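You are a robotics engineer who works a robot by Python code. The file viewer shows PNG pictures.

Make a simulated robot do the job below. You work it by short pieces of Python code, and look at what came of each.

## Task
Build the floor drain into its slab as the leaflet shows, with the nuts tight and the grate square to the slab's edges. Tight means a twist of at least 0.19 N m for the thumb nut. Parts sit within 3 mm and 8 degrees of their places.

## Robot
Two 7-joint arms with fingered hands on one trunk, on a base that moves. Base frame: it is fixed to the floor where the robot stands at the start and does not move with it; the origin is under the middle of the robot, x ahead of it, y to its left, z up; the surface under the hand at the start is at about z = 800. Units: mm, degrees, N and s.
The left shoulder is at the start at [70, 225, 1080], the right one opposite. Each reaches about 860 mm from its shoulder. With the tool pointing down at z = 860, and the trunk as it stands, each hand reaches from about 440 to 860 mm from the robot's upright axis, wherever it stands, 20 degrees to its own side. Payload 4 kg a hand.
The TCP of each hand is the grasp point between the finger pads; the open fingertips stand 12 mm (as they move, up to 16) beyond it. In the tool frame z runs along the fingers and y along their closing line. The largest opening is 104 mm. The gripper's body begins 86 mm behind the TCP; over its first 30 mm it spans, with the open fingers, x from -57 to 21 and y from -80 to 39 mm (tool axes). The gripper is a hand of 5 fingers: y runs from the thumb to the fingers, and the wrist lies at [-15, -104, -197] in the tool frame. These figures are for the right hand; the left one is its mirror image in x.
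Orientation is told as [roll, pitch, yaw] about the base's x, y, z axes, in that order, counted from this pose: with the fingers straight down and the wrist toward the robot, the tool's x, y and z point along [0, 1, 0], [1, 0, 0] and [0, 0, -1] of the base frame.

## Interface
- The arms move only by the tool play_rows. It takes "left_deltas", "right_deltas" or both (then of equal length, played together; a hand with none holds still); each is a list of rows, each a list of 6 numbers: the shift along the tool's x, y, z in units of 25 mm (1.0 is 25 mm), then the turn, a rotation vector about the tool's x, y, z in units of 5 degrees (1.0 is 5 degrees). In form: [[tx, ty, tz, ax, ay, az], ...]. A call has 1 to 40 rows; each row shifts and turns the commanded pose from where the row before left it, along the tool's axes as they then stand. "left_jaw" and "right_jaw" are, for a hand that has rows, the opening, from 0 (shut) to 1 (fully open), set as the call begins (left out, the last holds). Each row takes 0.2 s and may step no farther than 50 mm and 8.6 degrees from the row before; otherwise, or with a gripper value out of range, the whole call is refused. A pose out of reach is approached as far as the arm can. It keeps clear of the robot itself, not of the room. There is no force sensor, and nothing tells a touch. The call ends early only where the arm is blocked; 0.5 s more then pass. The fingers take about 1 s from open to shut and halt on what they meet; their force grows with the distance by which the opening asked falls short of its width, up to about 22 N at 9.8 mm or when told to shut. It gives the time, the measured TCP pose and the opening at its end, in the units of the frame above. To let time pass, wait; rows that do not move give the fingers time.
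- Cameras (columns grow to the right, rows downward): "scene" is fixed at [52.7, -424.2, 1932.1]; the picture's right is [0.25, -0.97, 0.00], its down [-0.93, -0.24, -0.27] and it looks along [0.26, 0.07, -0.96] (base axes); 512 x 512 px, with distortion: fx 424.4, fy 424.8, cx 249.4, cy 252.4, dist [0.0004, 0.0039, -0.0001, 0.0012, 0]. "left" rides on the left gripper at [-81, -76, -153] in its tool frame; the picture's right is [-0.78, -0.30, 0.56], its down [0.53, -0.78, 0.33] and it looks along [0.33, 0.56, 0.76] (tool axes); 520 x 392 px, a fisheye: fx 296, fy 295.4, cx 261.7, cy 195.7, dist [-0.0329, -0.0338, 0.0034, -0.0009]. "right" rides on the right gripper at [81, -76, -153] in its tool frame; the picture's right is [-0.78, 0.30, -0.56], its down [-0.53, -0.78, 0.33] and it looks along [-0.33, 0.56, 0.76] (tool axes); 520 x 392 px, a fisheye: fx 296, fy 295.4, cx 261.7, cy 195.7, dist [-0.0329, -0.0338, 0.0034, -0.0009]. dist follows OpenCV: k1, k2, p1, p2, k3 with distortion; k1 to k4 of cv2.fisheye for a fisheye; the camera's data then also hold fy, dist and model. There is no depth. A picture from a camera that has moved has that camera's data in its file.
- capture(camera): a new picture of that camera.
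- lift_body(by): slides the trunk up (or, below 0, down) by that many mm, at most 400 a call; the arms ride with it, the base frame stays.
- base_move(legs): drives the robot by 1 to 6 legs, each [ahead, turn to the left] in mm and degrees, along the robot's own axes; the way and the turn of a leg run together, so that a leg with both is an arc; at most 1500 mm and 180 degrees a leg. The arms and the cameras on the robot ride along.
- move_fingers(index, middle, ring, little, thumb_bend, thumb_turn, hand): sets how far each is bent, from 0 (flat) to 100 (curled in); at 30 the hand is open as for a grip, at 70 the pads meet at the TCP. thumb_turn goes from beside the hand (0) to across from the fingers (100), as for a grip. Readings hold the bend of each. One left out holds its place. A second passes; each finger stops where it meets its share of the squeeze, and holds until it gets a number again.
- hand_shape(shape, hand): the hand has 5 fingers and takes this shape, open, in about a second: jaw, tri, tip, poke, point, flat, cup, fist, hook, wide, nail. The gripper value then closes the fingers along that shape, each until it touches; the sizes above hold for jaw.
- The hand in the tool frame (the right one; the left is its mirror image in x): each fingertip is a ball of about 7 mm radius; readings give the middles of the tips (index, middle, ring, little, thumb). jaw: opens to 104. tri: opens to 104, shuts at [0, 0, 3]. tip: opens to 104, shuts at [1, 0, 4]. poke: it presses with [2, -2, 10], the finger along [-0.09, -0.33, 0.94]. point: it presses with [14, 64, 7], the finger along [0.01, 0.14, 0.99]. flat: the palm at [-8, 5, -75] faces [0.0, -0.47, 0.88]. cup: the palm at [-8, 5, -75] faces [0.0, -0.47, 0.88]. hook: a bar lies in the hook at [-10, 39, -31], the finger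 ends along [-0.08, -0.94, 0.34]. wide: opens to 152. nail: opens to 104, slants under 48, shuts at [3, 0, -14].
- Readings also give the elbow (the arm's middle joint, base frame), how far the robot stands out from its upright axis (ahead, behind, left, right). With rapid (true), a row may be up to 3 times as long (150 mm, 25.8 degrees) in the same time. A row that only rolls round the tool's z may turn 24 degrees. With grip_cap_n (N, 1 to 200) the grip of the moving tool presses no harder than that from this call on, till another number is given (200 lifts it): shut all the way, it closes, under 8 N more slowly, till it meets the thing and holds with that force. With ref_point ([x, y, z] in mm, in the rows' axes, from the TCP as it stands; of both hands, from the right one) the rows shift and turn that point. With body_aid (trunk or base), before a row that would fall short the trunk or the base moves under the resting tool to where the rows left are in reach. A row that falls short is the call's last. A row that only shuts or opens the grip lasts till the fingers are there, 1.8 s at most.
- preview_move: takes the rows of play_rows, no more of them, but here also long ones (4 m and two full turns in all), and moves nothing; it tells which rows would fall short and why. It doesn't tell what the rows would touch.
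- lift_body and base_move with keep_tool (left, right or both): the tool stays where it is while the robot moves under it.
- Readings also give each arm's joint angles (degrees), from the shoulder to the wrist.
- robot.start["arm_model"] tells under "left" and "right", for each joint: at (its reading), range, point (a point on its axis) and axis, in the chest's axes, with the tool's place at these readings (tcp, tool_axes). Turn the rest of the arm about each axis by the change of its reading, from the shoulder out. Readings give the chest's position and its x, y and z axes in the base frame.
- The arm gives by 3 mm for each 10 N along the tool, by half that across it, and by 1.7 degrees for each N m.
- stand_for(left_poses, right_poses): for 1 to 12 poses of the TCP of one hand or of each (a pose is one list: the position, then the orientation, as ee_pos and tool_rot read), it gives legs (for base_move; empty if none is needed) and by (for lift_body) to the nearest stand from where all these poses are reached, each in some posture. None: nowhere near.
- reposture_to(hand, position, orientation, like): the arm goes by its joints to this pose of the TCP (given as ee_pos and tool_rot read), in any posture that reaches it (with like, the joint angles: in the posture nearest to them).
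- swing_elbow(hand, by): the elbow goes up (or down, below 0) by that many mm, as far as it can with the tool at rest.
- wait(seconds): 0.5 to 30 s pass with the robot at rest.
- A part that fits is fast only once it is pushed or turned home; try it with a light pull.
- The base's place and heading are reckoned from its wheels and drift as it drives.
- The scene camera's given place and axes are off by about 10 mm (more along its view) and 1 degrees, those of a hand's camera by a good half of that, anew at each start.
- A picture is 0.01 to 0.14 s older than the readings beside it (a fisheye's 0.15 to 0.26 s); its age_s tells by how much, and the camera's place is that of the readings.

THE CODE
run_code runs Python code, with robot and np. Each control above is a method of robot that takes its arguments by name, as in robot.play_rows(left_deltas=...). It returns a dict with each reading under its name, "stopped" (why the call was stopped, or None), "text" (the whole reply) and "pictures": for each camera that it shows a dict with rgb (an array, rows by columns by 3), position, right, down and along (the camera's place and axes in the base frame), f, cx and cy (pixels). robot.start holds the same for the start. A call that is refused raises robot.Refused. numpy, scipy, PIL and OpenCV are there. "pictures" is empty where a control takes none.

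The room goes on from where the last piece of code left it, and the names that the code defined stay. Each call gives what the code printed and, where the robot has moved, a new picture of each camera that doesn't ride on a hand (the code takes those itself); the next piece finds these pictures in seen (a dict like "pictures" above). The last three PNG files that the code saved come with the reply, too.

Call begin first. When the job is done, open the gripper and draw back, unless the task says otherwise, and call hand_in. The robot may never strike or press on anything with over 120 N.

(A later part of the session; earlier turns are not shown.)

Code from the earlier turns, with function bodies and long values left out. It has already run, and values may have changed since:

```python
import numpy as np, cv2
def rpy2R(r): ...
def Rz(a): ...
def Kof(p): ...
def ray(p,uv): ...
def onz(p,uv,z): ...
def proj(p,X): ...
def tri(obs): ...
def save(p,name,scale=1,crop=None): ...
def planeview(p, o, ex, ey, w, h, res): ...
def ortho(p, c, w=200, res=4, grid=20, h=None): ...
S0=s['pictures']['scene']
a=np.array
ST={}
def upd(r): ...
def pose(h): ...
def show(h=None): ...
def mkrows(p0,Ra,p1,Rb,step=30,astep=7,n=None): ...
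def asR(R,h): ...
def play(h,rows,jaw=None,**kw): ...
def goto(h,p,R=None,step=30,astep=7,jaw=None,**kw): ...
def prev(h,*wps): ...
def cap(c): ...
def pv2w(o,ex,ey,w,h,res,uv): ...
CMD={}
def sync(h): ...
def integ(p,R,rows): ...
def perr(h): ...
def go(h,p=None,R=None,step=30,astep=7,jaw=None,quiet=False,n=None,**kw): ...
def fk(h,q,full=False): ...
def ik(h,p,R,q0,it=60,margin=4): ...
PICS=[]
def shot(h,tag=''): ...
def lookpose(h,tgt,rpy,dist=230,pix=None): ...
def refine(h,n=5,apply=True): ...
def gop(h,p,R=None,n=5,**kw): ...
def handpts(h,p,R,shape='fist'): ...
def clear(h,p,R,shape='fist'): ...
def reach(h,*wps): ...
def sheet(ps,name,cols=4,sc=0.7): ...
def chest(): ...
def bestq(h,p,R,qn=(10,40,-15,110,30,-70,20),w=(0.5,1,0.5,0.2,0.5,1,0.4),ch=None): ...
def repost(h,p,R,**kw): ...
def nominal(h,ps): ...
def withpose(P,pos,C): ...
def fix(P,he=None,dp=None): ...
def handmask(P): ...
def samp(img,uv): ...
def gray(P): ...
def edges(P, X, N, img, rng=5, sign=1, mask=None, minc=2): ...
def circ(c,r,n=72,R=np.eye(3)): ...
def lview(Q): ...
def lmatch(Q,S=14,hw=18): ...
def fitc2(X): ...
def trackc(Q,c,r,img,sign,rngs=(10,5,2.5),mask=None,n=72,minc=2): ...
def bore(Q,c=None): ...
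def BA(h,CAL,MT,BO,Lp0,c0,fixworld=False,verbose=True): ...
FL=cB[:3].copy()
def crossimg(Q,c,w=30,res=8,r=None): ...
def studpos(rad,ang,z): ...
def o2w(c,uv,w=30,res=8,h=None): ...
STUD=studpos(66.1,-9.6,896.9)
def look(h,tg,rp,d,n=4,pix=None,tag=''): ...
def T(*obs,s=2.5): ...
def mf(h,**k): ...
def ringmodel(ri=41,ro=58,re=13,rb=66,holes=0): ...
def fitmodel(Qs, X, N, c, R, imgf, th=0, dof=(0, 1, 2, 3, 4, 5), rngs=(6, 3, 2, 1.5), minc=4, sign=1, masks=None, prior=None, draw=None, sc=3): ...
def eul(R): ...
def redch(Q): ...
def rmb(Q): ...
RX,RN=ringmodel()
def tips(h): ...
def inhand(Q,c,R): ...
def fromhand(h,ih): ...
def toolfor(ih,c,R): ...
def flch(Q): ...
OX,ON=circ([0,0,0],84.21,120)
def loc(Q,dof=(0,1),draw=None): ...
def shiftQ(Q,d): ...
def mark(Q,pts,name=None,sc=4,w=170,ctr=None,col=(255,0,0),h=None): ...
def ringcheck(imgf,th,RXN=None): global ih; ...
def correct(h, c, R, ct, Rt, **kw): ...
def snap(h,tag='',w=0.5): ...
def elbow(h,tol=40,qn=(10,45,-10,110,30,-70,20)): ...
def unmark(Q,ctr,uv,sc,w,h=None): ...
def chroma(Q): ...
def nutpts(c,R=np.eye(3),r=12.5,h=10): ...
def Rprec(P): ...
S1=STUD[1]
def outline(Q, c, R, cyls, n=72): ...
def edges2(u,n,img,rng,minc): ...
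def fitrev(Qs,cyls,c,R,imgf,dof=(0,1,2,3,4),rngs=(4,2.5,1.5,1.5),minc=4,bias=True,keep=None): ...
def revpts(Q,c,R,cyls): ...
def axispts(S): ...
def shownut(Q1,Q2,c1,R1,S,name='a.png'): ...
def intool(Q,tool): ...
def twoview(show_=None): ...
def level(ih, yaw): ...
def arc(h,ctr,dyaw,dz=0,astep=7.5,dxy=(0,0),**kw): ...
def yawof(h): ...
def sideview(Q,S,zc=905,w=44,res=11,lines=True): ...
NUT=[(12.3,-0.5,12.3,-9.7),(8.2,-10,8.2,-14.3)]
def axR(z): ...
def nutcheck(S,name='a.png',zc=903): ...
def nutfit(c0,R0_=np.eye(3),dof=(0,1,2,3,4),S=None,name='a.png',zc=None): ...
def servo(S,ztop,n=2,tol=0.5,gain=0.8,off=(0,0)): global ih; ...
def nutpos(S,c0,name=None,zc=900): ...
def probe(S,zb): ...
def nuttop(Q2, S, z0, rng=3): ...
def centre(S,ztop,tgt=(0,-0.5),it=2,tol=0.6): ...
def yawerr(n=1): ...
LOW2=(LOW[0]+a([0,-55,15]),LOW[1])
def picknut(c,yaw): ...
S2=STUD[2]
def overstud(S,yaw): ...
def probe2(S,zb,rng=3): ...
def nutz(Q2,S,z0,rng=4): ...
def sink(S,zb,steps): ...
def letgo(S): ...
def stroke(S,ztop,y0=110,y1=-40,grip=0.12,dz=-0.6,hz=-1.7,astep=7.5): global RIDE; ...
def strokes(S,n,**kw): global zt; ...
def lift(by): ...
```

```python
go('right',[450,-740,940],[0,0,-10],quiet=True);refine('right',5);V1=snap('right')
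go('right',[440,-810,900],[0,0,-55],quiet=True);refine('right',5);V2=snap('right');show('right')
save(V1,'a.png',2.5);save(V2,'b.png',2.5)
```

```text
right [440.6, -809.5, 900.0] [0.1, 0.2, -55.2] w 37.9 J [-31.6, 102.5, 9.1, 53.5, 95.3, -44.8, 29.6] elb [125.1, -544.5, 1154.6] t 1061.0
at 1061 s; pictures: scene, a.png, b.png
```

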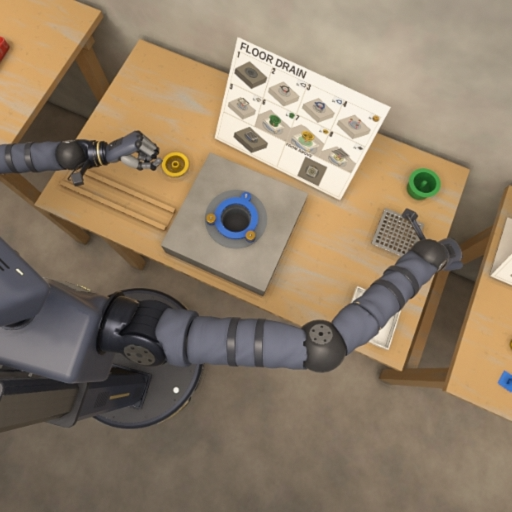

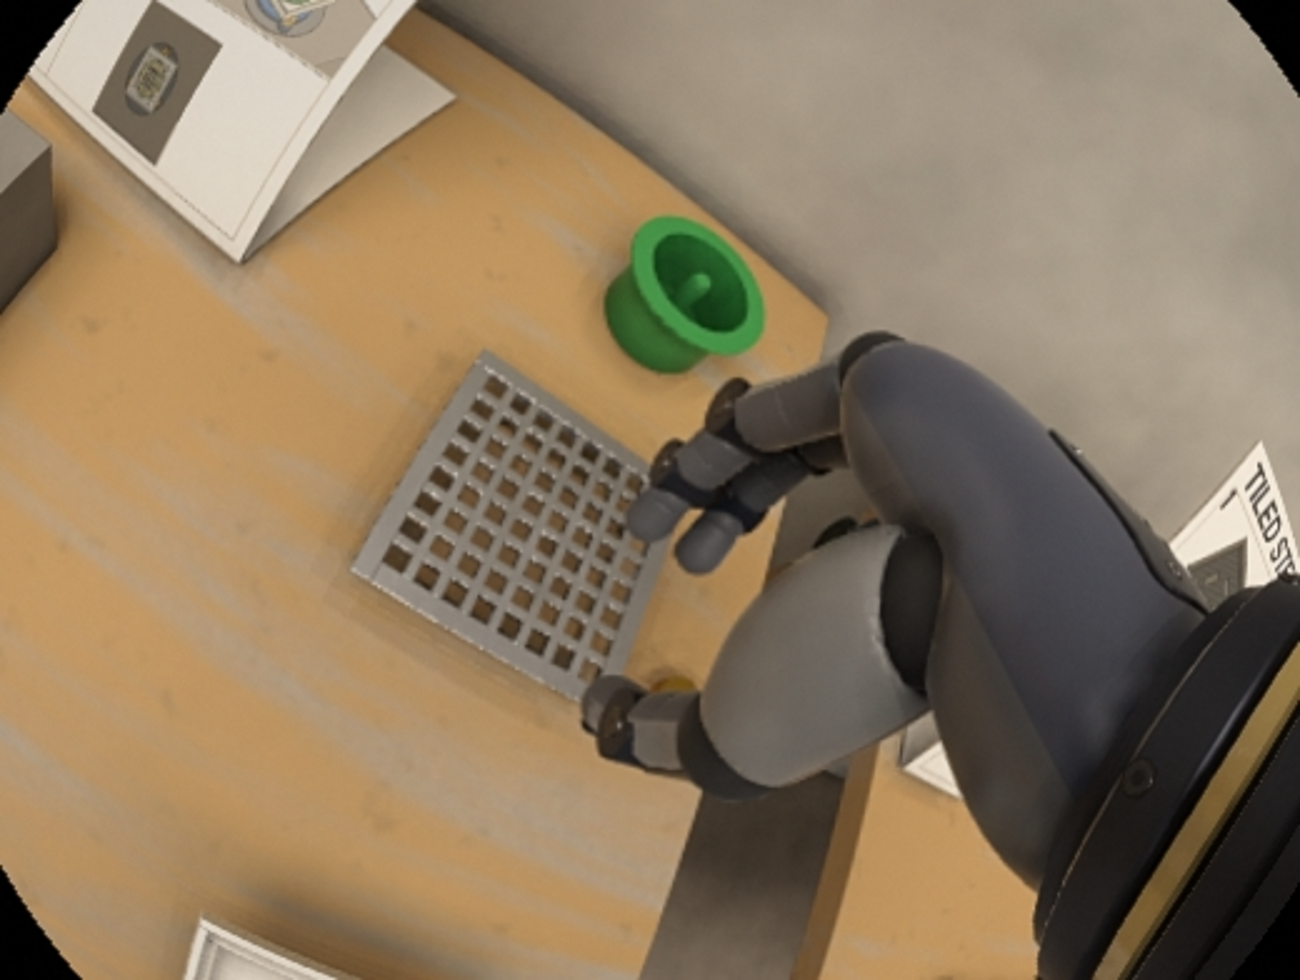

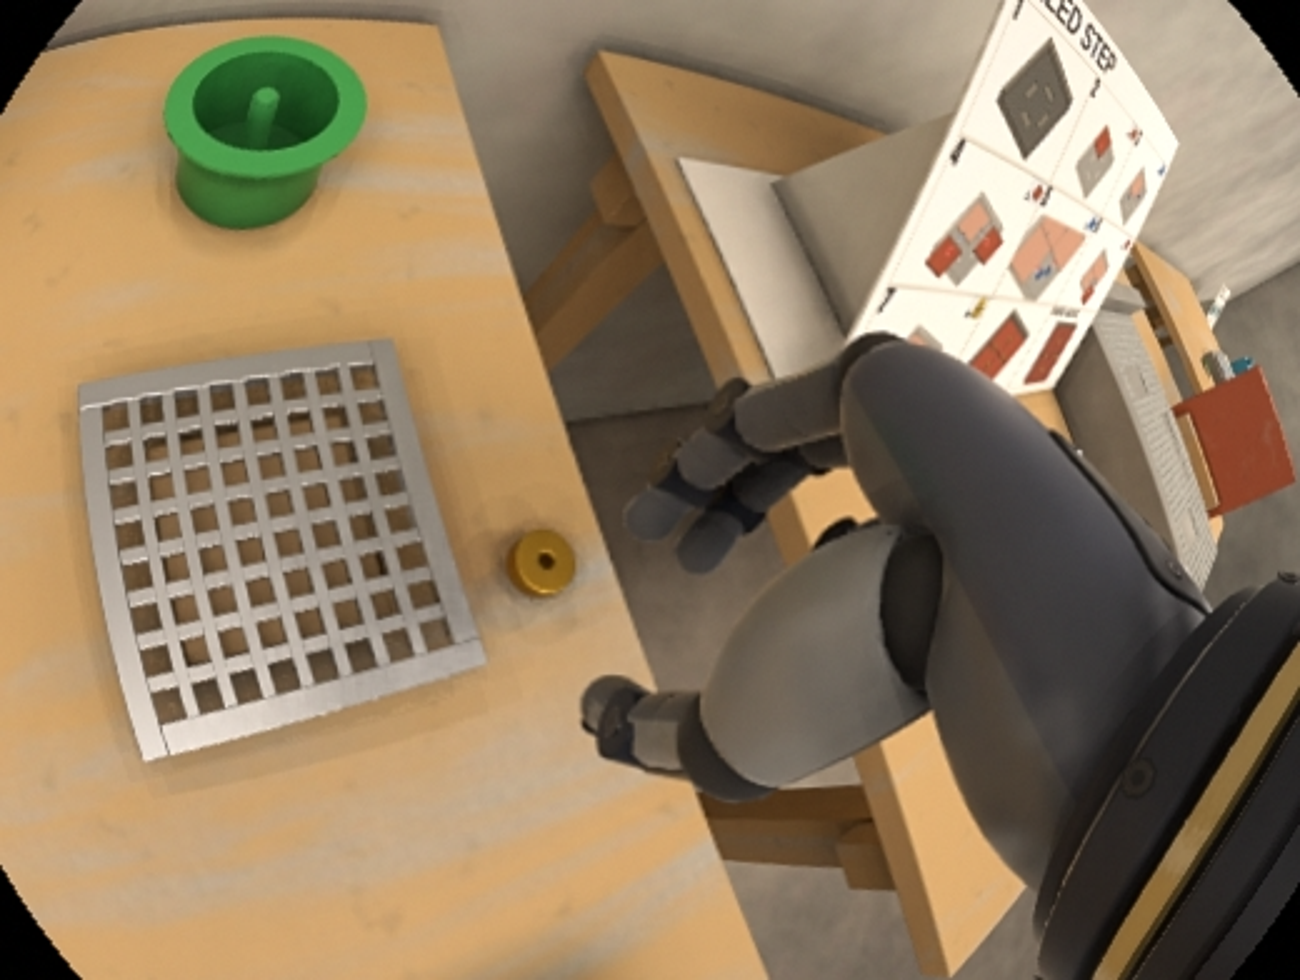

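```python
ga=T((V1,(353,571)),(V2,(144,762)));gb=T((V1,(485,351)),(V2,(79,386)));print(ga,gb)
zg=(ga[0][2]+gb[0][2])/2
GC=[onz(V2,(a(u)+.5)/2.5-.5,zg) for u in [(144,762),(79,386),(391,341),(486,663)]];print(a(GC),[np.linalg.norm(GC[i]-GC[i-1]).round(1) for i in range(4)])
print('cup pin',T((V1,(700,282)),(V2,(265,97))))
c,R,i=fitrev([V2],NUT,onz(V2,a([546,561])/2.5,815),np.eye(3),chroma,dof=(0,1));print(c,i);nc=c
save(ortho(V2,[490,-770,zg],200,4,20),'a.png')
for yw in (-30,-40,-50,-60):
    Rt=rpy2R([0,0,yw]);print(yw,[(nc+Rt@a(t))[:2].round() for t in [(0,-27,0),(9,25,0),(24,-50,0)]])
```

```text
(array([ 462.8, -676.3,  839.5]), 0.5) (array([ 578.2, -695.7,  833.7]), 0.3)
[[ 463.1  -675.59  836.6 ]
 [ 576.91 -695.55  836.6 ]
 [ 557.35 -808.32  836.6 ]
 [ 444.45 -789.29  836.6 ]] [np.float64(115.2), np.float64(115.5), np.float64(114.5), np.float64(114.5)]
cup pin (array([ 694.4, -795.2,  832.2]), 0.0)
[ 466.22 -839.06  815.  ] {'n': [78], 'inl': 76, 'mad': 0.12, 'b': array([-0.21])}
-30 [array([ 443., -826.]), array([ 492., -844.]), array([ 435., -793.])]
-40 [array([ 446., -822.]), array([ 491., -848.]), array([ 443., -789.])]
-50 [array([ 449., -818.]), array([ 489., -852.]), array([ 452., -785.])]
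-60 [array([ 453., -816.]), array([ 487., -856.]), array([ 462., -784.])]
at 1061 s; pictures: a.png
```

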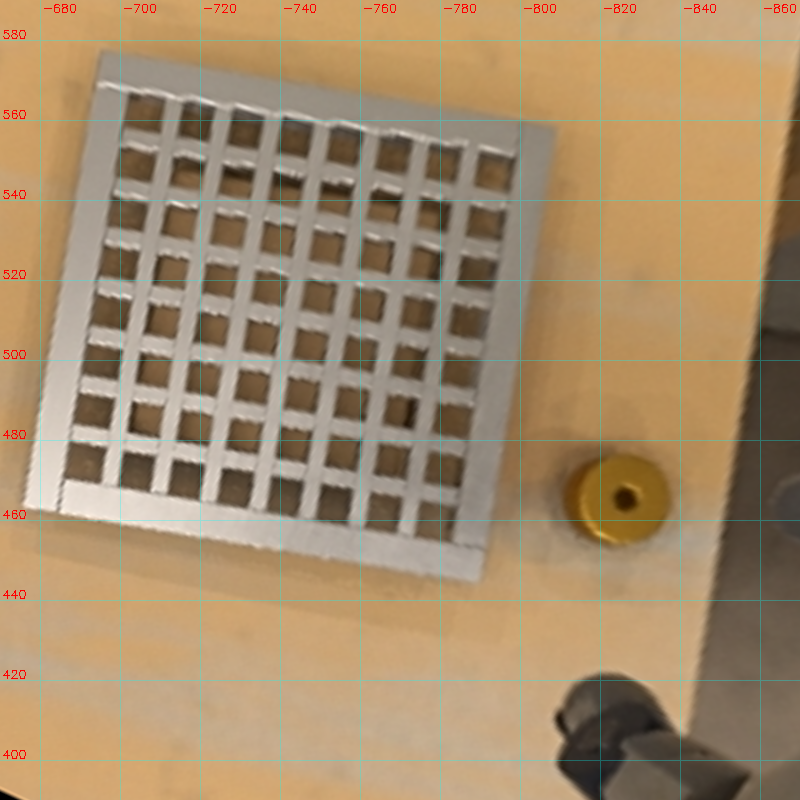

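```python
for dz in (0,-50,-90):
    print(dz,bestq('right',[466,-839,813],rpy2R([0,0,-55]),ch=(a([0,0,1097.+dz]),np.eye(3))))
print(reach('right',([466,-839,830],[0,0,-55]),([466,-839,813],None)))
```

```text
0 (array([ 51.65,  59.51,   2.97,  25.01,  27.81, -56.36,   3.  ]), np.float64(0.009850967289524521))
-50 (array([ 54.62,  61.23,   2.94,  29.98,  25.95, -63.37,   3.7 ]), np.float64(0.007174488795699848))
-90 (array([ 60.48,  62.69,  -1.04,  30.94,  25.65, -67.53,   3.67]), np.float64(0.007101208248119473))
   NOT: right hand would fall short: row 2, 3 (row 2: joint 1 at its end (1 is at the shoulder); short by 14.0 mm and 0.0 degrees; another posture of the arm reaches the last pose; with body_aid the robot looks for a place from which the rows are in reach)
right fingertips at the last pose, as now bent (base frame): [[488.0, -856.0, 809.0], [473.0, -866.0, 809.0], [441.0, -848.0, 869.0], [430.0, -853.0, 8
False
at 1061 s; pictures: scene
```

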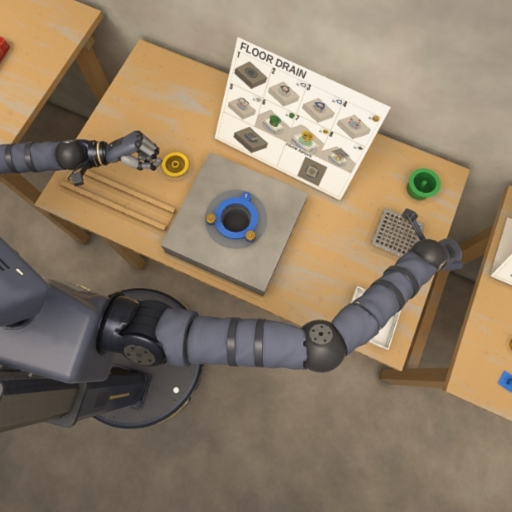

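```python
go('right',[430,-780,980],quiet=True)
print(repost('right',[440,-795,980],[0,0,-55],qn=(45,58,5,50,28,-65,5)));show('right')
print(reach('right',([466,-839,870],[0,0,-55]),([466,-839,813],None)))
```

```text
(array([ 45.26,  67.56,   9.26,  57.21,  29.98, -86.02,  12.11]), np.float64(0.0024942745075175556))
right [439.5, -794.0, 979.1] [0.1, -0.1, -55.0] w 37.9 J [44.7, 68.0, 9.2, 57.3, 30.8, -85.7, 12.3] elb [168.5, -532.5, 1026.0] t 1064.3
True
at 1064 s; pictures: scene
```

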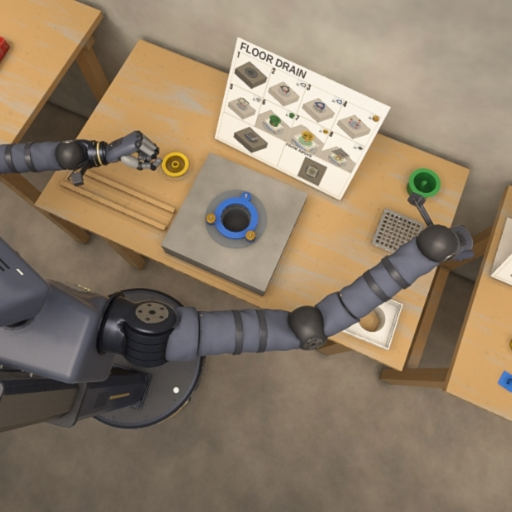

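```python
go('right',[466,-839,870],quiet=True);show('right');refine('right',3)
ih=picknut(nc,-55)
```

```text
right [468.4, -840.8, 870.8] [0.1, 0.0, -54.8] w 37.9 J [57.1, 61.3, 1.9, 28.7, 25.5, -63.4, 2.9] elb [212.9, -515.5, 1030.0] t 1065.9
[ 466.11 -838.29  815.  ] [ 0.15 -0.69 -1.8 ] [-0.67 -0.26  0.4 ]
right [465.7, -839.2, 813.6] [0.0, 0.0, -55.4] w 37.9 J [51.5, 59.3, 4.1, 25.1, 26.8, -56.4, 3.2] elb [213.3, -511.9, 1010.9] t 1077.8
[[8.9, 16.2, 4.0], [-8.5, 15.3, 4.4], [-25.7, -6.4, -63.3], [-36.1, -6.2, -69.2], [0.5, -16.7, 2.6]] 16.3
[ 0.52  1.36 -1.8 ] {'n': [66], 'inl': 58, 'mad': 0.18, 'b': array([-0.29])}
at 1082 s; pictures: scene, a.png
```

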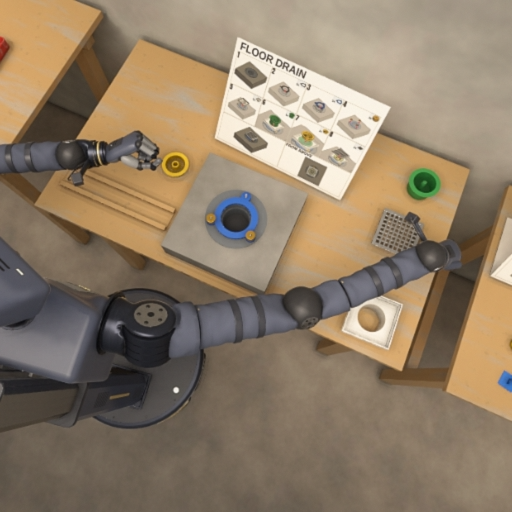

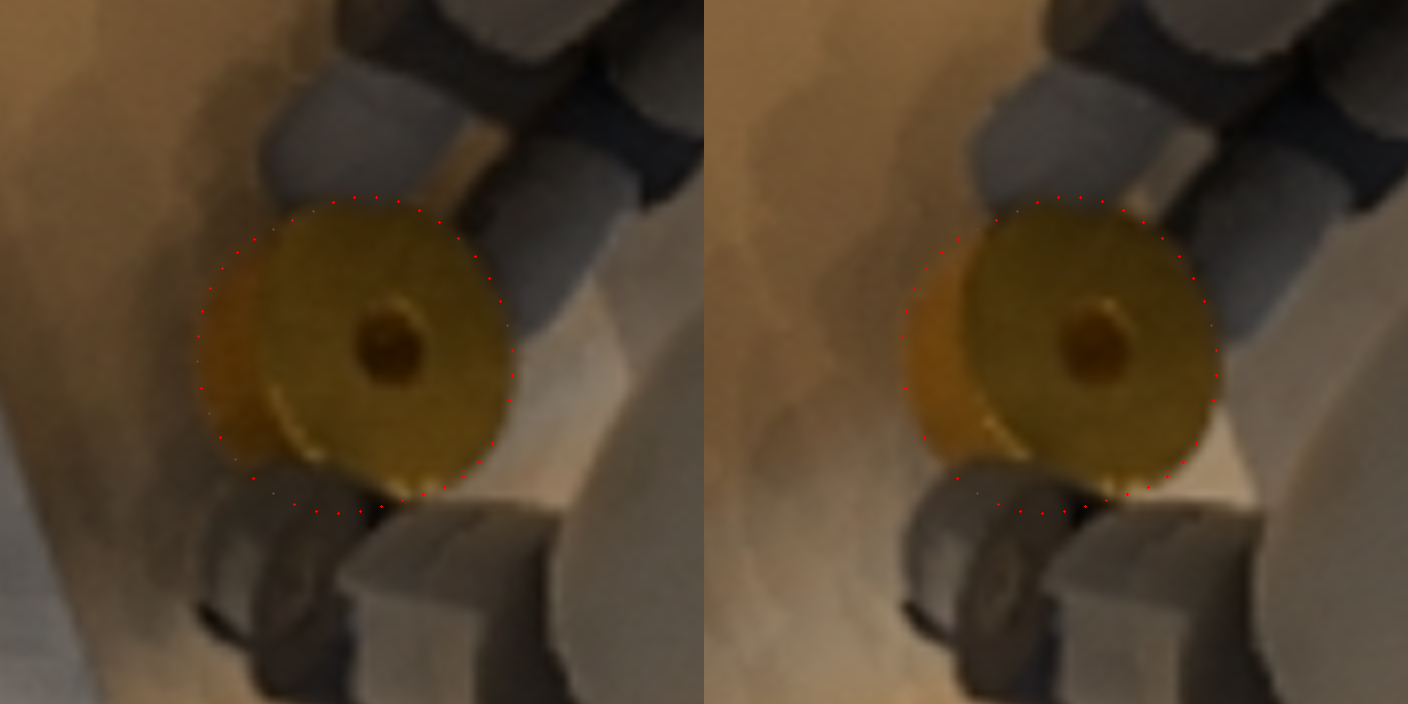

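```python
go('right',CMD['right'][0]+a([0,0,45]),step=15,quiet=True)
go('right',[430,-600,890],[0,0,-20],quiet=True)
lift(230)
go('left',*LOW2,quiet=True,step=40);refine('left',2)
QL0=snap('left');dL,iL=loc(QL0,dof=(0,2));print(dL,iL)
S0_=STUD[0]
go('right',[470,-400,960],[0,0,0],quiet=True)
overstud(S0_,0)
zb,c,im=probe2(S0_,904,4);sheet(im,'a.png',2,1.4)
```

```text
[1.1, -1.2, 1327.2] [-0.48 -2.44  1.74] [ 2.6 -1.4  0.5]
[-0.57  0.    1.13] {'n': 53, 'inl': 52, 'mad': 0.12}
right [489.0, -314.3, 917.1] [0.1, -0.1, 0.1] w 17.5 J [-0.3, 22.7, 2.8, 111.5, 20.6, -73.5, 5.9] elb [88.0, -353.1, 1023.6] t 1101.2
cmdz 916.7 bottom 904.3 R [ 1.64 -0.01] L 1.69 918.3 ih [ 1.3   1.24 -2.1 ] d1 [-1.75  0.79] 51 perr [ 1.08 -0.66  0.7 ]
at 1102 s; pictures: scene, a.png
```

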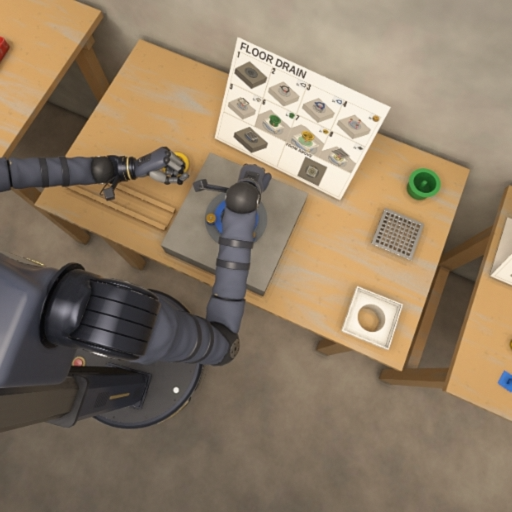

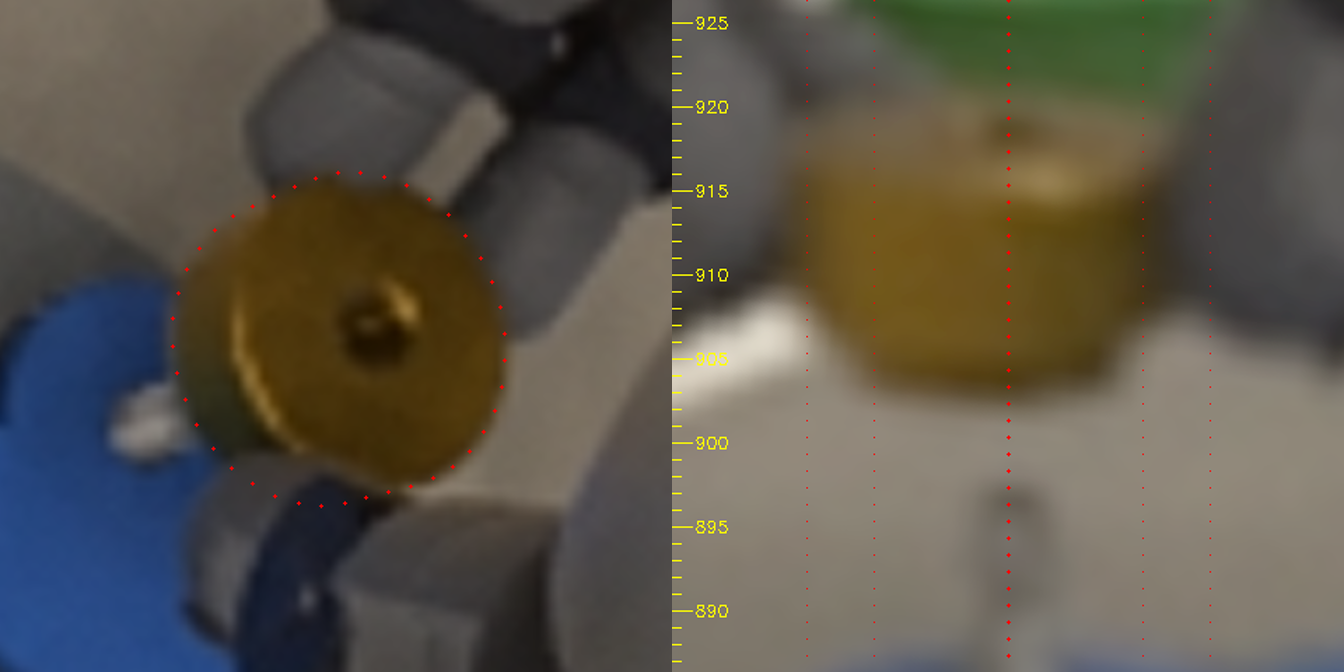

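```python
go('right',CMD['right'][0]+a([-1.4,-0.4,-3]),step=2,quiet=True)
zb,c,im=probe2(S0_,901.3);sheet(im,'a.png',2,1.4)
```

```text
cmdz 913.7 bottom 900.6 R [-0.18 -1.02] L -0.03 915.0 ih [ 0.89  1.48 -1.4 ] d1 [-1.09  1.  ] 51 perr [ 0.38 -1.76 -0.4 ]
at 1103 s; pictures: scene, a.png
```

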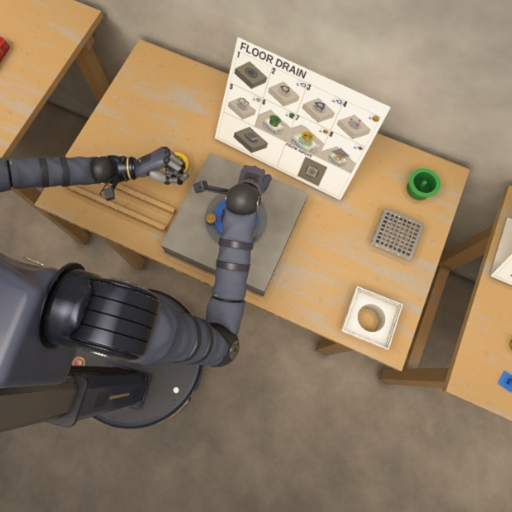

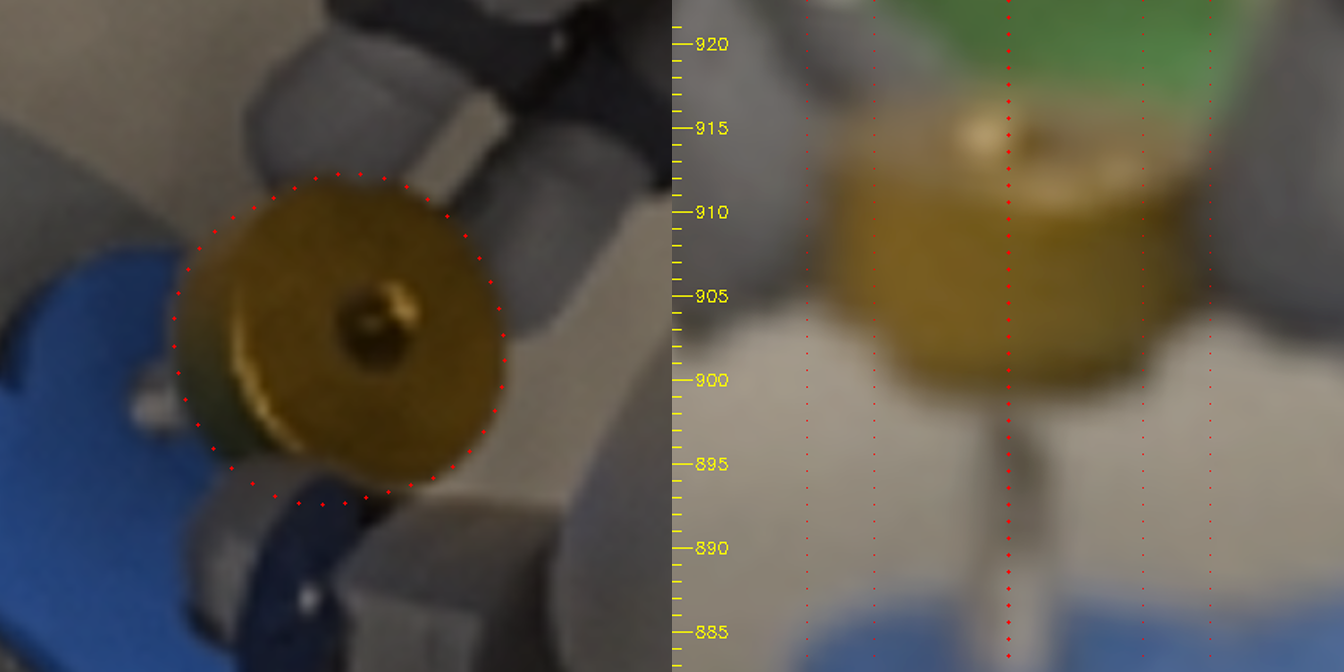

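```python
go('right',CMD['right'][0]+a([-0.2,0.7,0]),quiet=True)
zb=sink(S0_,zb,[-2,-1.5,-1.5,-1.5,-1.5])
```

```text
cmdz 911.7 bottom 898.5 R [-0.53 -0.21] L -0.21 912.3 ih [ 0.9   1.44 -1.3 ] d1 [-0.99  0.9 ] 51 perr [ 0.78 -0.36  0.4 ]
cmdz 910.2 bottom 896.3 R [-1.04 -0.22] L -1.27 910.5 ih [ 0.76  1.87 -0.6 ] d1 [-0.05  0.77] 42 perr [-0.22 -1.26  0.3 ]
cmdz 908.7 bottom 893.5 R [-0.58 -0.15] L -0.15 907.0 ih [0.61 2.5  0.7 ] d1 [0.12 0.55] 34 perr [ 0.68 -0.96 -0.6 ]
cmdz 907.2 bottom 892.7 R [-0.29  0.29] L 0.1 907.0 ih [0.74 2.13 0.  ] d1 [-0.53  0.24] 39 perr [ 1.08 -0.56  0.3 ]
cmdz 905.7 bottom 890.7 R [0.14 0.08] L 0.82 905.0 ih [0.21 2.42 0.5 ] d1 [-0.67 -0.09] 37 perr [2.48 0.24 0.  ]
at 1109 s; pictures: scene, a.png
```

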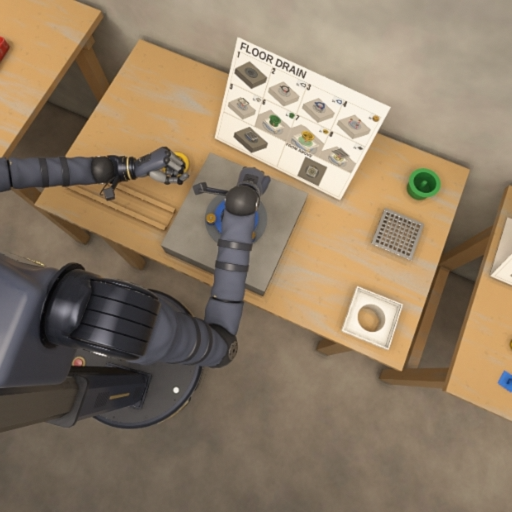

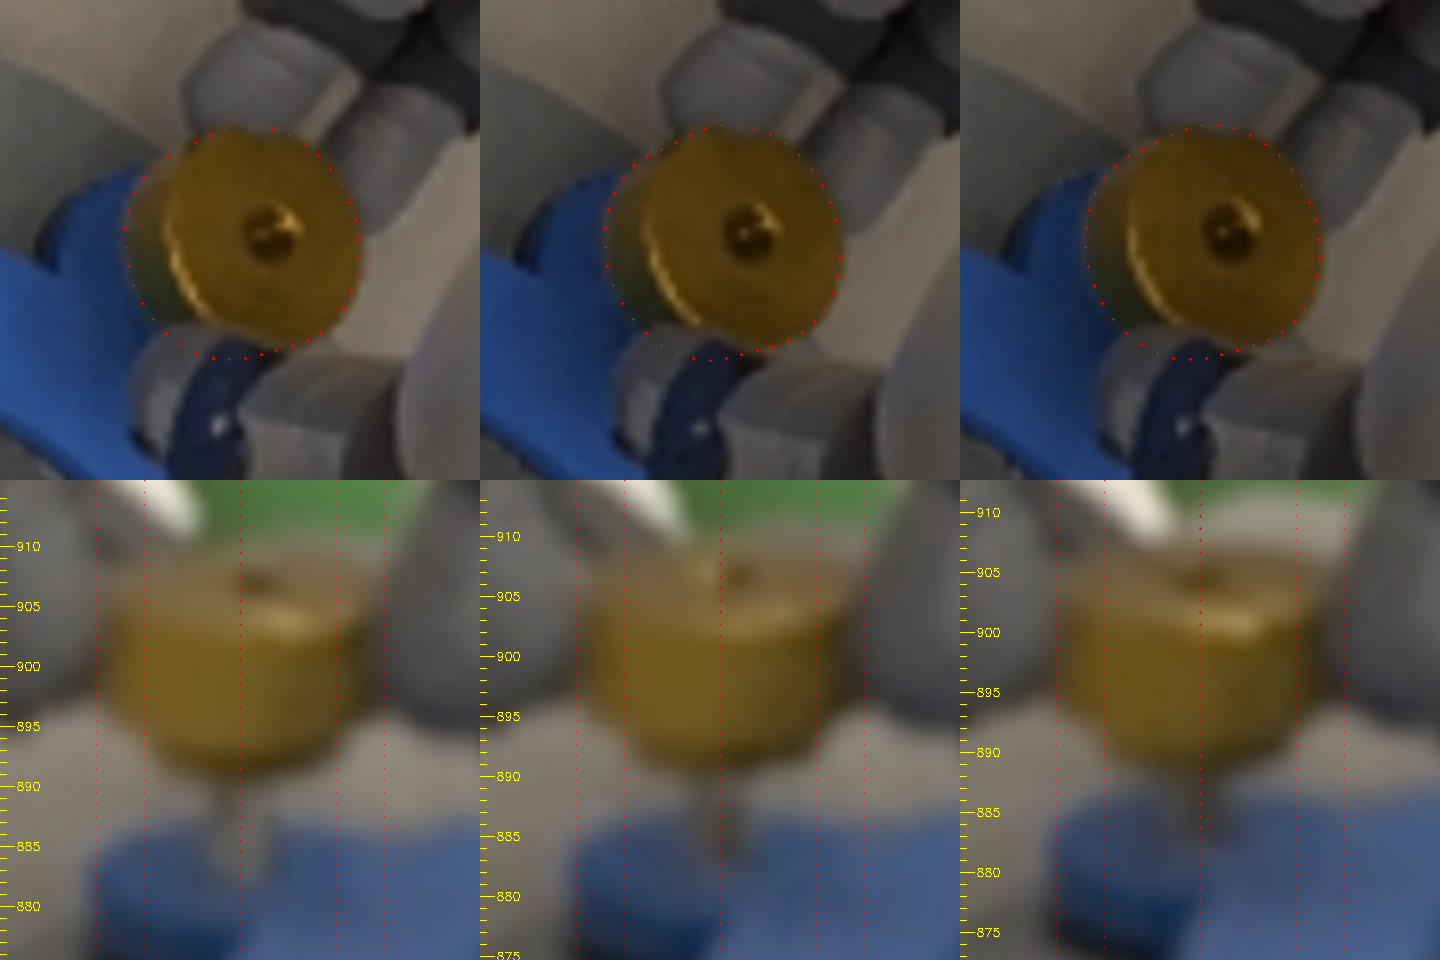

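```python
def leftview(w=0):
    global dL
    Q=snap('left',w=w);d,i=loc(shiftQ(Q,dL),dof=(0,2))
    if i['inl']>20: dL=dL+d
    return shiftQ(Q,dL)
def twoview(show_=None):
    Q1=snap('right');Q2=leftview();d1,i1=loc(Q1);Q1=shiftQ(Q1,d1)
    return Q1,Q2,d1,i1
print(dL);leftview();print(dL);leftview();print(dL,ST['chest position'])
Q2=letgo(S0_);print(dL)
```

```text
[-0.57  0.    1.13]
[-0.48  0.    1.25]
[-0.53  0.    1.23] [0.1, -0.8, 1328.4]
888.9
[  0.38  -1.05 900.94] [-0.82  2.16] {'n': [80, 78], 'inl': 152, 'mad': 0.16, 'b': array([ 0.14, -0.75])}
[-0.54  0.    1.16]
at 1113 s; pictures: scene, a.png
```

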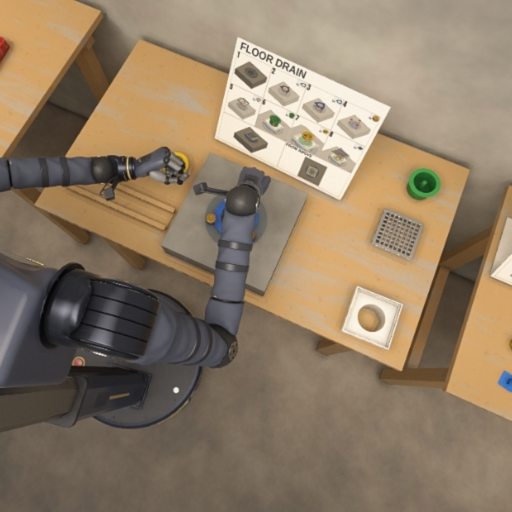

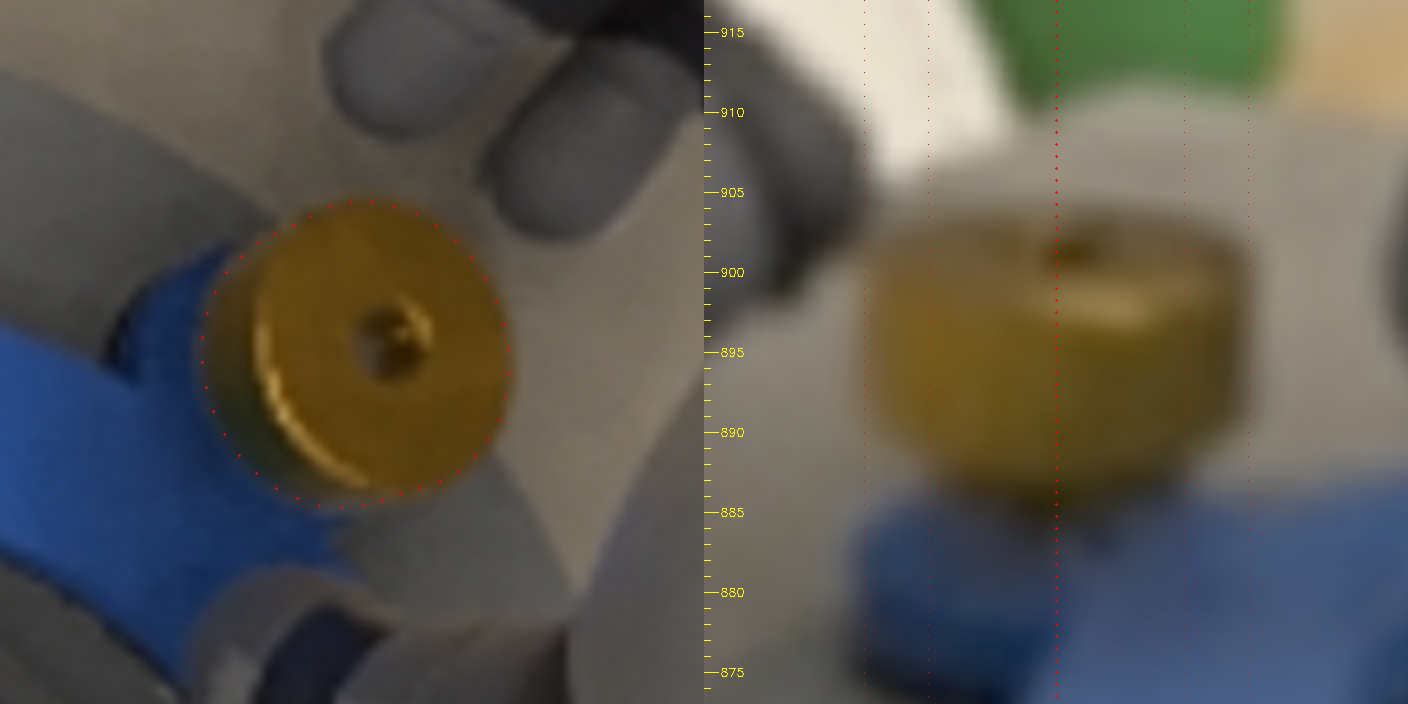

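```python
print(nuttop(Q2,S1,899),nuttop(Q2,S2,899),nuttop(Q2,S0_,901))
BRc=FL+a([-0.26,-0.11,10.5])
for Q in (Q2,shiftQ([fix(p) for p in PICS if p['h']=='left'][-30],a([0.77,0,-0.88]))):
    c,R,i=fitmodel([Q],RX,RN,BRc,Rz(-9.55),rmb,6,dof=(0,2),rngs=(4,2,1.5));print(c-BRc,i)
mark(Q2,np.vstack([OX+a([424.02,-302.38,FL[2]]),BRc+RX@Rz(-9.55).T]),'a.png',7,200,h=110)
```

```text
(np.float64(898.209941620382), {'n': [83], 'inl': 66, 'mad': 0.2, 'b': array([0.6])}) (np.float64(897.982814716454), {'n': [85], 'inl': 78, 'mad': 0.15, 'b': array([-0.88])}) (np.float64(901.4221981159354), {'n': [82], 'inl': 77, 'mad': 0.2, 'b': array([-0.66])})
[-0.91  0.   -2.41] {'n': 89, 'inl': 83, 'mad': 0.23}
[-0.49  0.    0.33] {'n': 87, 'inl': 83, 'mad': 0.25}
at 1113 s; pictures: a.png
```

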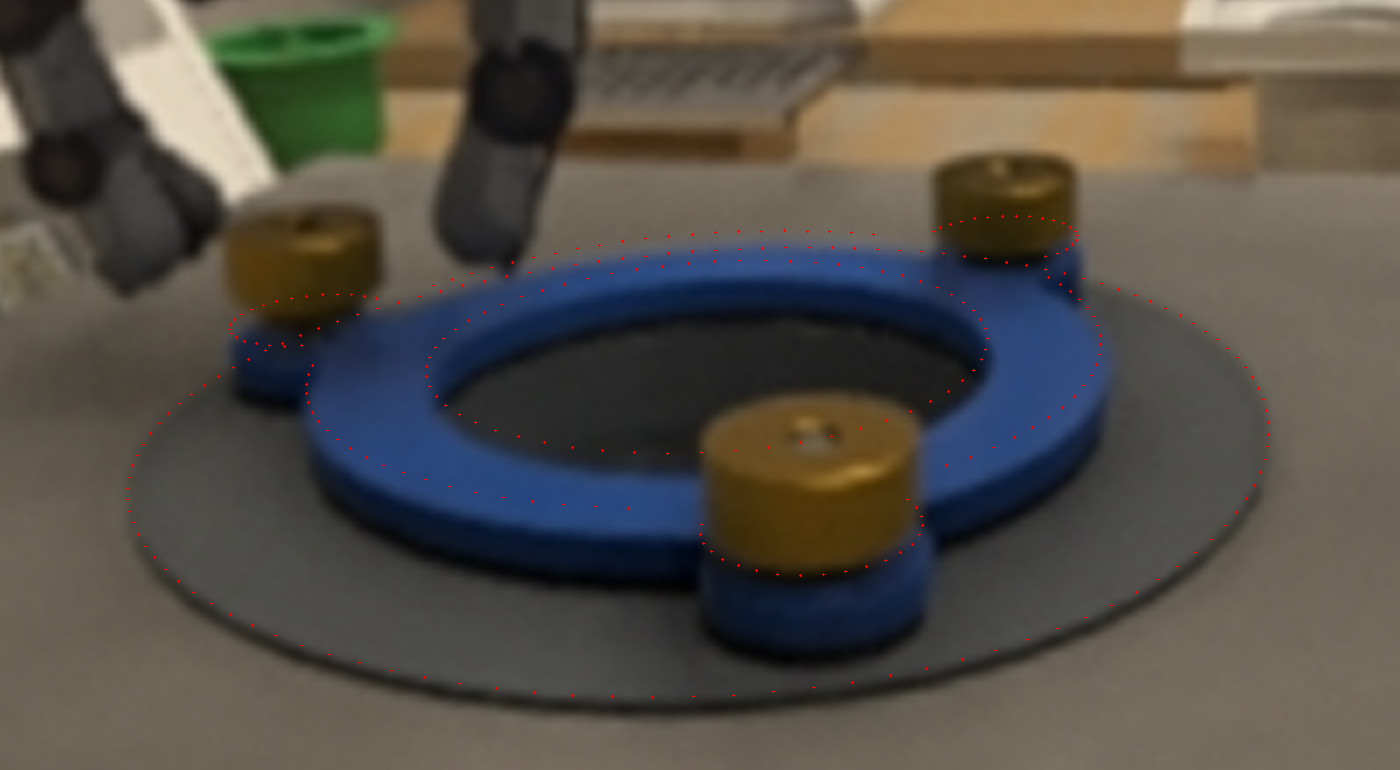

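```python
def leftview(w=0):
    global dL
    Q=snap('left',w=w);c,R,i=fitmodel([shiftQ(Q,dL)],RX,RN,BRc,Rz(-9.55),rmb,6,dof=(0,2),rngs=(4,2,1.5))
    if i['inl']>35: dL=dL+(c-BRc-a([-0.49,0,0.33]))
    return shiftQ(Q,dL)
leftview();Q2=leftview();print(dL)
import inspect
def stroke(S,ztop,y0=110,y1=-40,grip=0.12,dz=-0.6,hz=-1.7,astep=7.5):
    arc('right',S,y0-yawof('right'))
    Rt=rpy2R([0,0,y0]);p=a([S[0],S[1],ztop])-Rt@a([0,0.8,hz])
    e0=refine('right',4)[0];go('right',p,Rt,quiet=True);c,rel=centre(S,ztop,(0,0.8))
    go('right',jaw=grip,n=4,quiet=True);w=ST['right_grip_width'];pe0=perr('right')[0]
    arc('right',c,y1-y0,dz,astep);upd(robot.wait(seconds=0.5));e1=yawerr();pe=perr('right')[0]
    Q1=snap('right',w=0);Q2=leftview();ims=[mark(Q1,[c],None,4,90),sideview(Q2,S,895,45,8)]
    go('right',jaw=0.36,n=3,quiet=True);upd(robot.wait(seconds=0.5));e2=yawerr()
    Q2=leftview();z,i=nuttop(Q2,S,ztop-0.3);ims.append(sideview(Q2,S,895,45,8))
    print('drift',e0,'c',(c-S)[:2],'w',w,'twist',(e1-e2).round(2),'perr',pe0,pe,'top %.2f'%z,i['inl'],'q',ST['right_joint angles'])
    global RIDE; RIDE=pe[2]
    return z,ims
zt,i=nuttop(Q2,S0_,904.3);print(zt,i)
ok=reach('right',(CMD['right'][0],[0,0,110]),(CMD['right'][0],[0,0,30]),(CMD['right'][0],[0,0,-40]));print(ok)
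if ok: strokes(S0_,5)
```

```text
[-1.    0.   -1.69]
904.2221325402328 {'n': [78], 'inl': 77, 'mad': 0.23, 'b': array([-0.62])}
True
drift [ 0.44 -0.6  -0.98] c [-0.38 -0.18] w 18.3 twist [-0.02  0.04  0.03] perr [-0.95 -0.02  0.68] [0.26 0.74 0.58] top 903.80 50 q [2.5, 12.1, -3.5, 109.9, -13.6, -84.6, 43.8]
drift [0.77 0.88 0.93] c [-0.16 -0.39] w 20.2 twist [ 0.01 -0.04  0.07] perr [-0.25  0.08  0.8 ] [0.85 1.22 0.5 ] top 903.25 47 q [3.0, 15.6, -6.0, 109.7, -10.9, -85.5, 47.2]
drift [-0.37 -0.04  0.08] c [ 0.2  -1.32] w 20.6 twist [ 0.05 -0.19 -0.1 ] perr [-1.04  0.84  1.85] [0.24 3.26 0.65] top 903.22 55 q [3.4, 17.0, -7.8, 109.5, -11.0, -86.2, 49.4]
drift [0.7  1.24 1.15] c [-0.79 -1.11] w 18.7 twist [ 0.    0.07 -0.39] perr [ 0.57 -0.16  0.48] [ 1.2   0.3  -1.02] top 902.69 50 q [3.6, 19.8, -9.7, 109.5, -9.1, -86.5, 52.0]
drift [0.04 0.5  0.58] c [-1.41 -0.3 ] w 17.6 twist [-0.05 -0.04 -0.04] perr [ 0.48  0.51 -0.19] [ 1.58 -0.16 -0.19] top 902.22 44 q [4.1, 21.9, -11.6, 109.5, -7.5, -86.8, 54.4]
at 1207 s; pictures: scene, a.png
```

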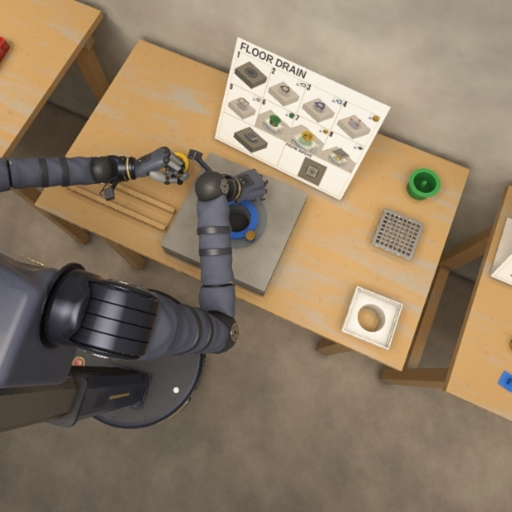

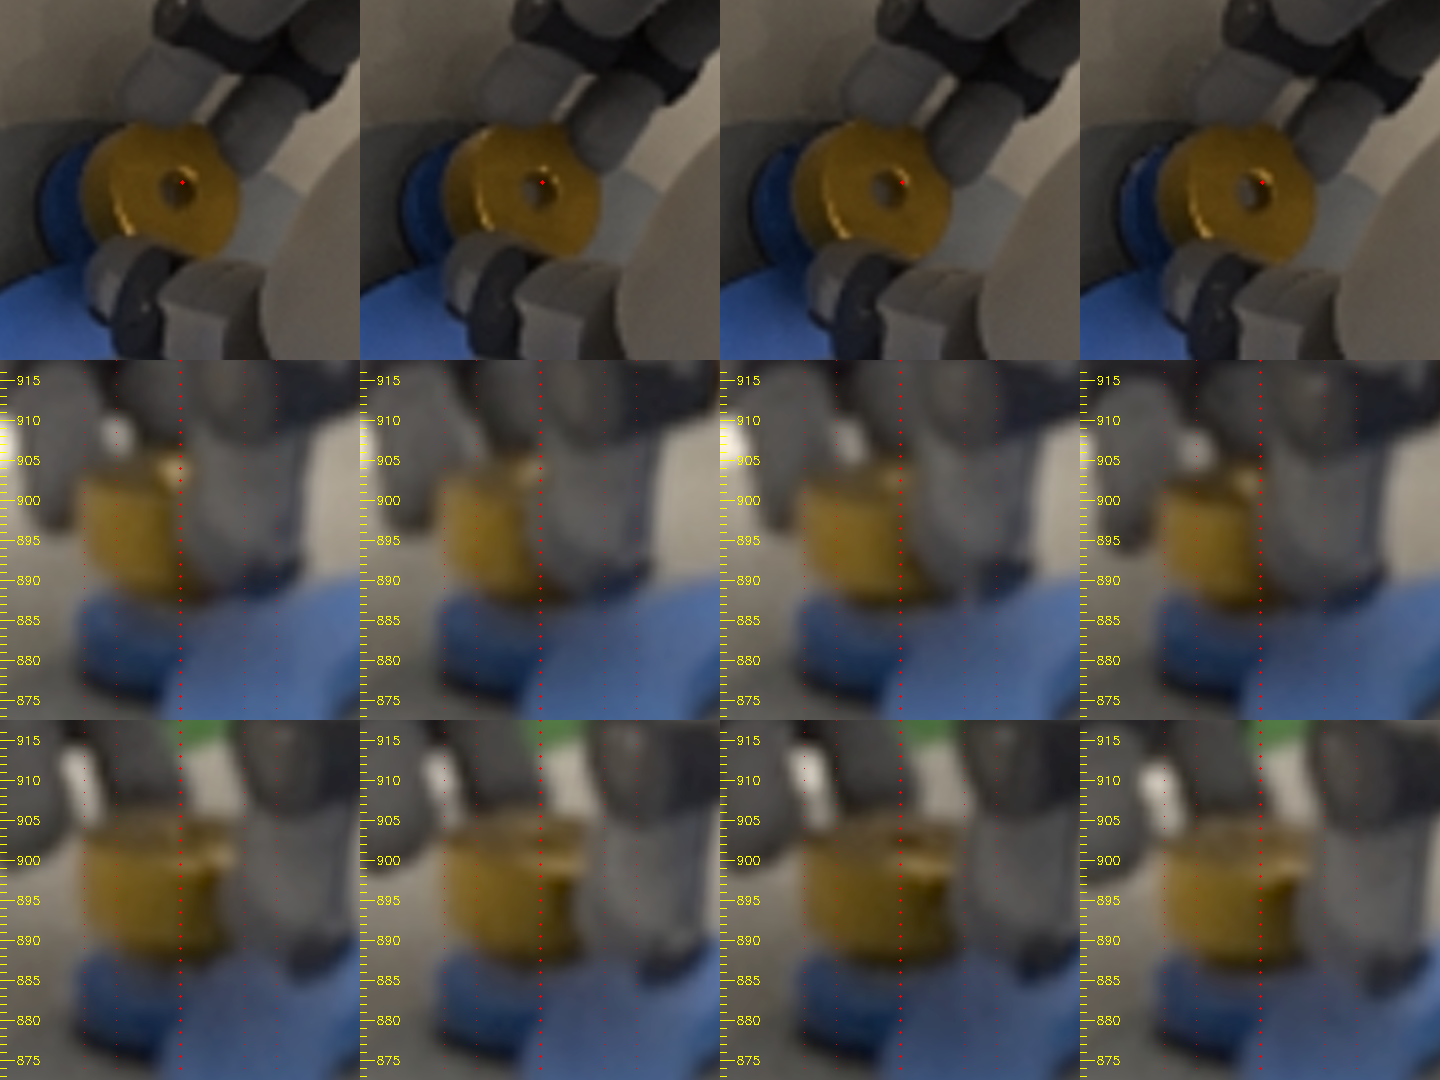

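```python
strokes(S0_,5)
```

```text
drift [ 1.67 -0.03  0.39] c [-0.28 -0.66] w 19.7 twist [ 0.09 -0.09 -0.23] perr [-0.55  0.3  -0.42] [0.07 0.67 1.48] top 901.69 51 q [4.5, 24.4, -13.7, 109.6, -5.8, -87.3, 56.6]
drift [-1.33  0.92  0.11] c [-0.83 -0.92] w 16.9 twist [ 0.02 -0.06 -0.2 ] perr [0.41 0.91 0.71] [1.58 0.6  1.11] top 901.64 56 q [4.9, 26.3, -15.5, 109.6, -4.8, -86.9, 59.4]
drift [ 0.15 -0.29  1.88] c [ 0.03 -0.25] w 17.1 twist [ 0.08  0.04 -0.02] perr [-0.55 -0.12 -1.34] [-0.94  0.27  0.76] top 901.06 46 q [5.6, 29.2, -17.9, 109.6, -2.6, -86.8, 62.0]
drift [-1.38  0.69 -0.94] c [ 0.17 -0.72] w 17.2 twist [ 0.15 -0.14 -0.21] perr [-1.79 -0.53 -0.26] [0.45 1.2  1.34] top 900.43 47 q [7.2, 31.7, -20.9, 109.5, -1.2, -87.5, 64.8]
drift [-0.51 -0.64  1.91] c [0.28 2.12] w 19.2 twist [ 0.03 -0.    0.01] perr [-0.42 -0.9  -1.93] [ 0.35  0.68 -0.93] top 900.41 49 q [8.3, 33.2, -23.4, 109.1, -0.2, -87.5, 67.6]
at 1302 s; pictures: scene, a.png
```

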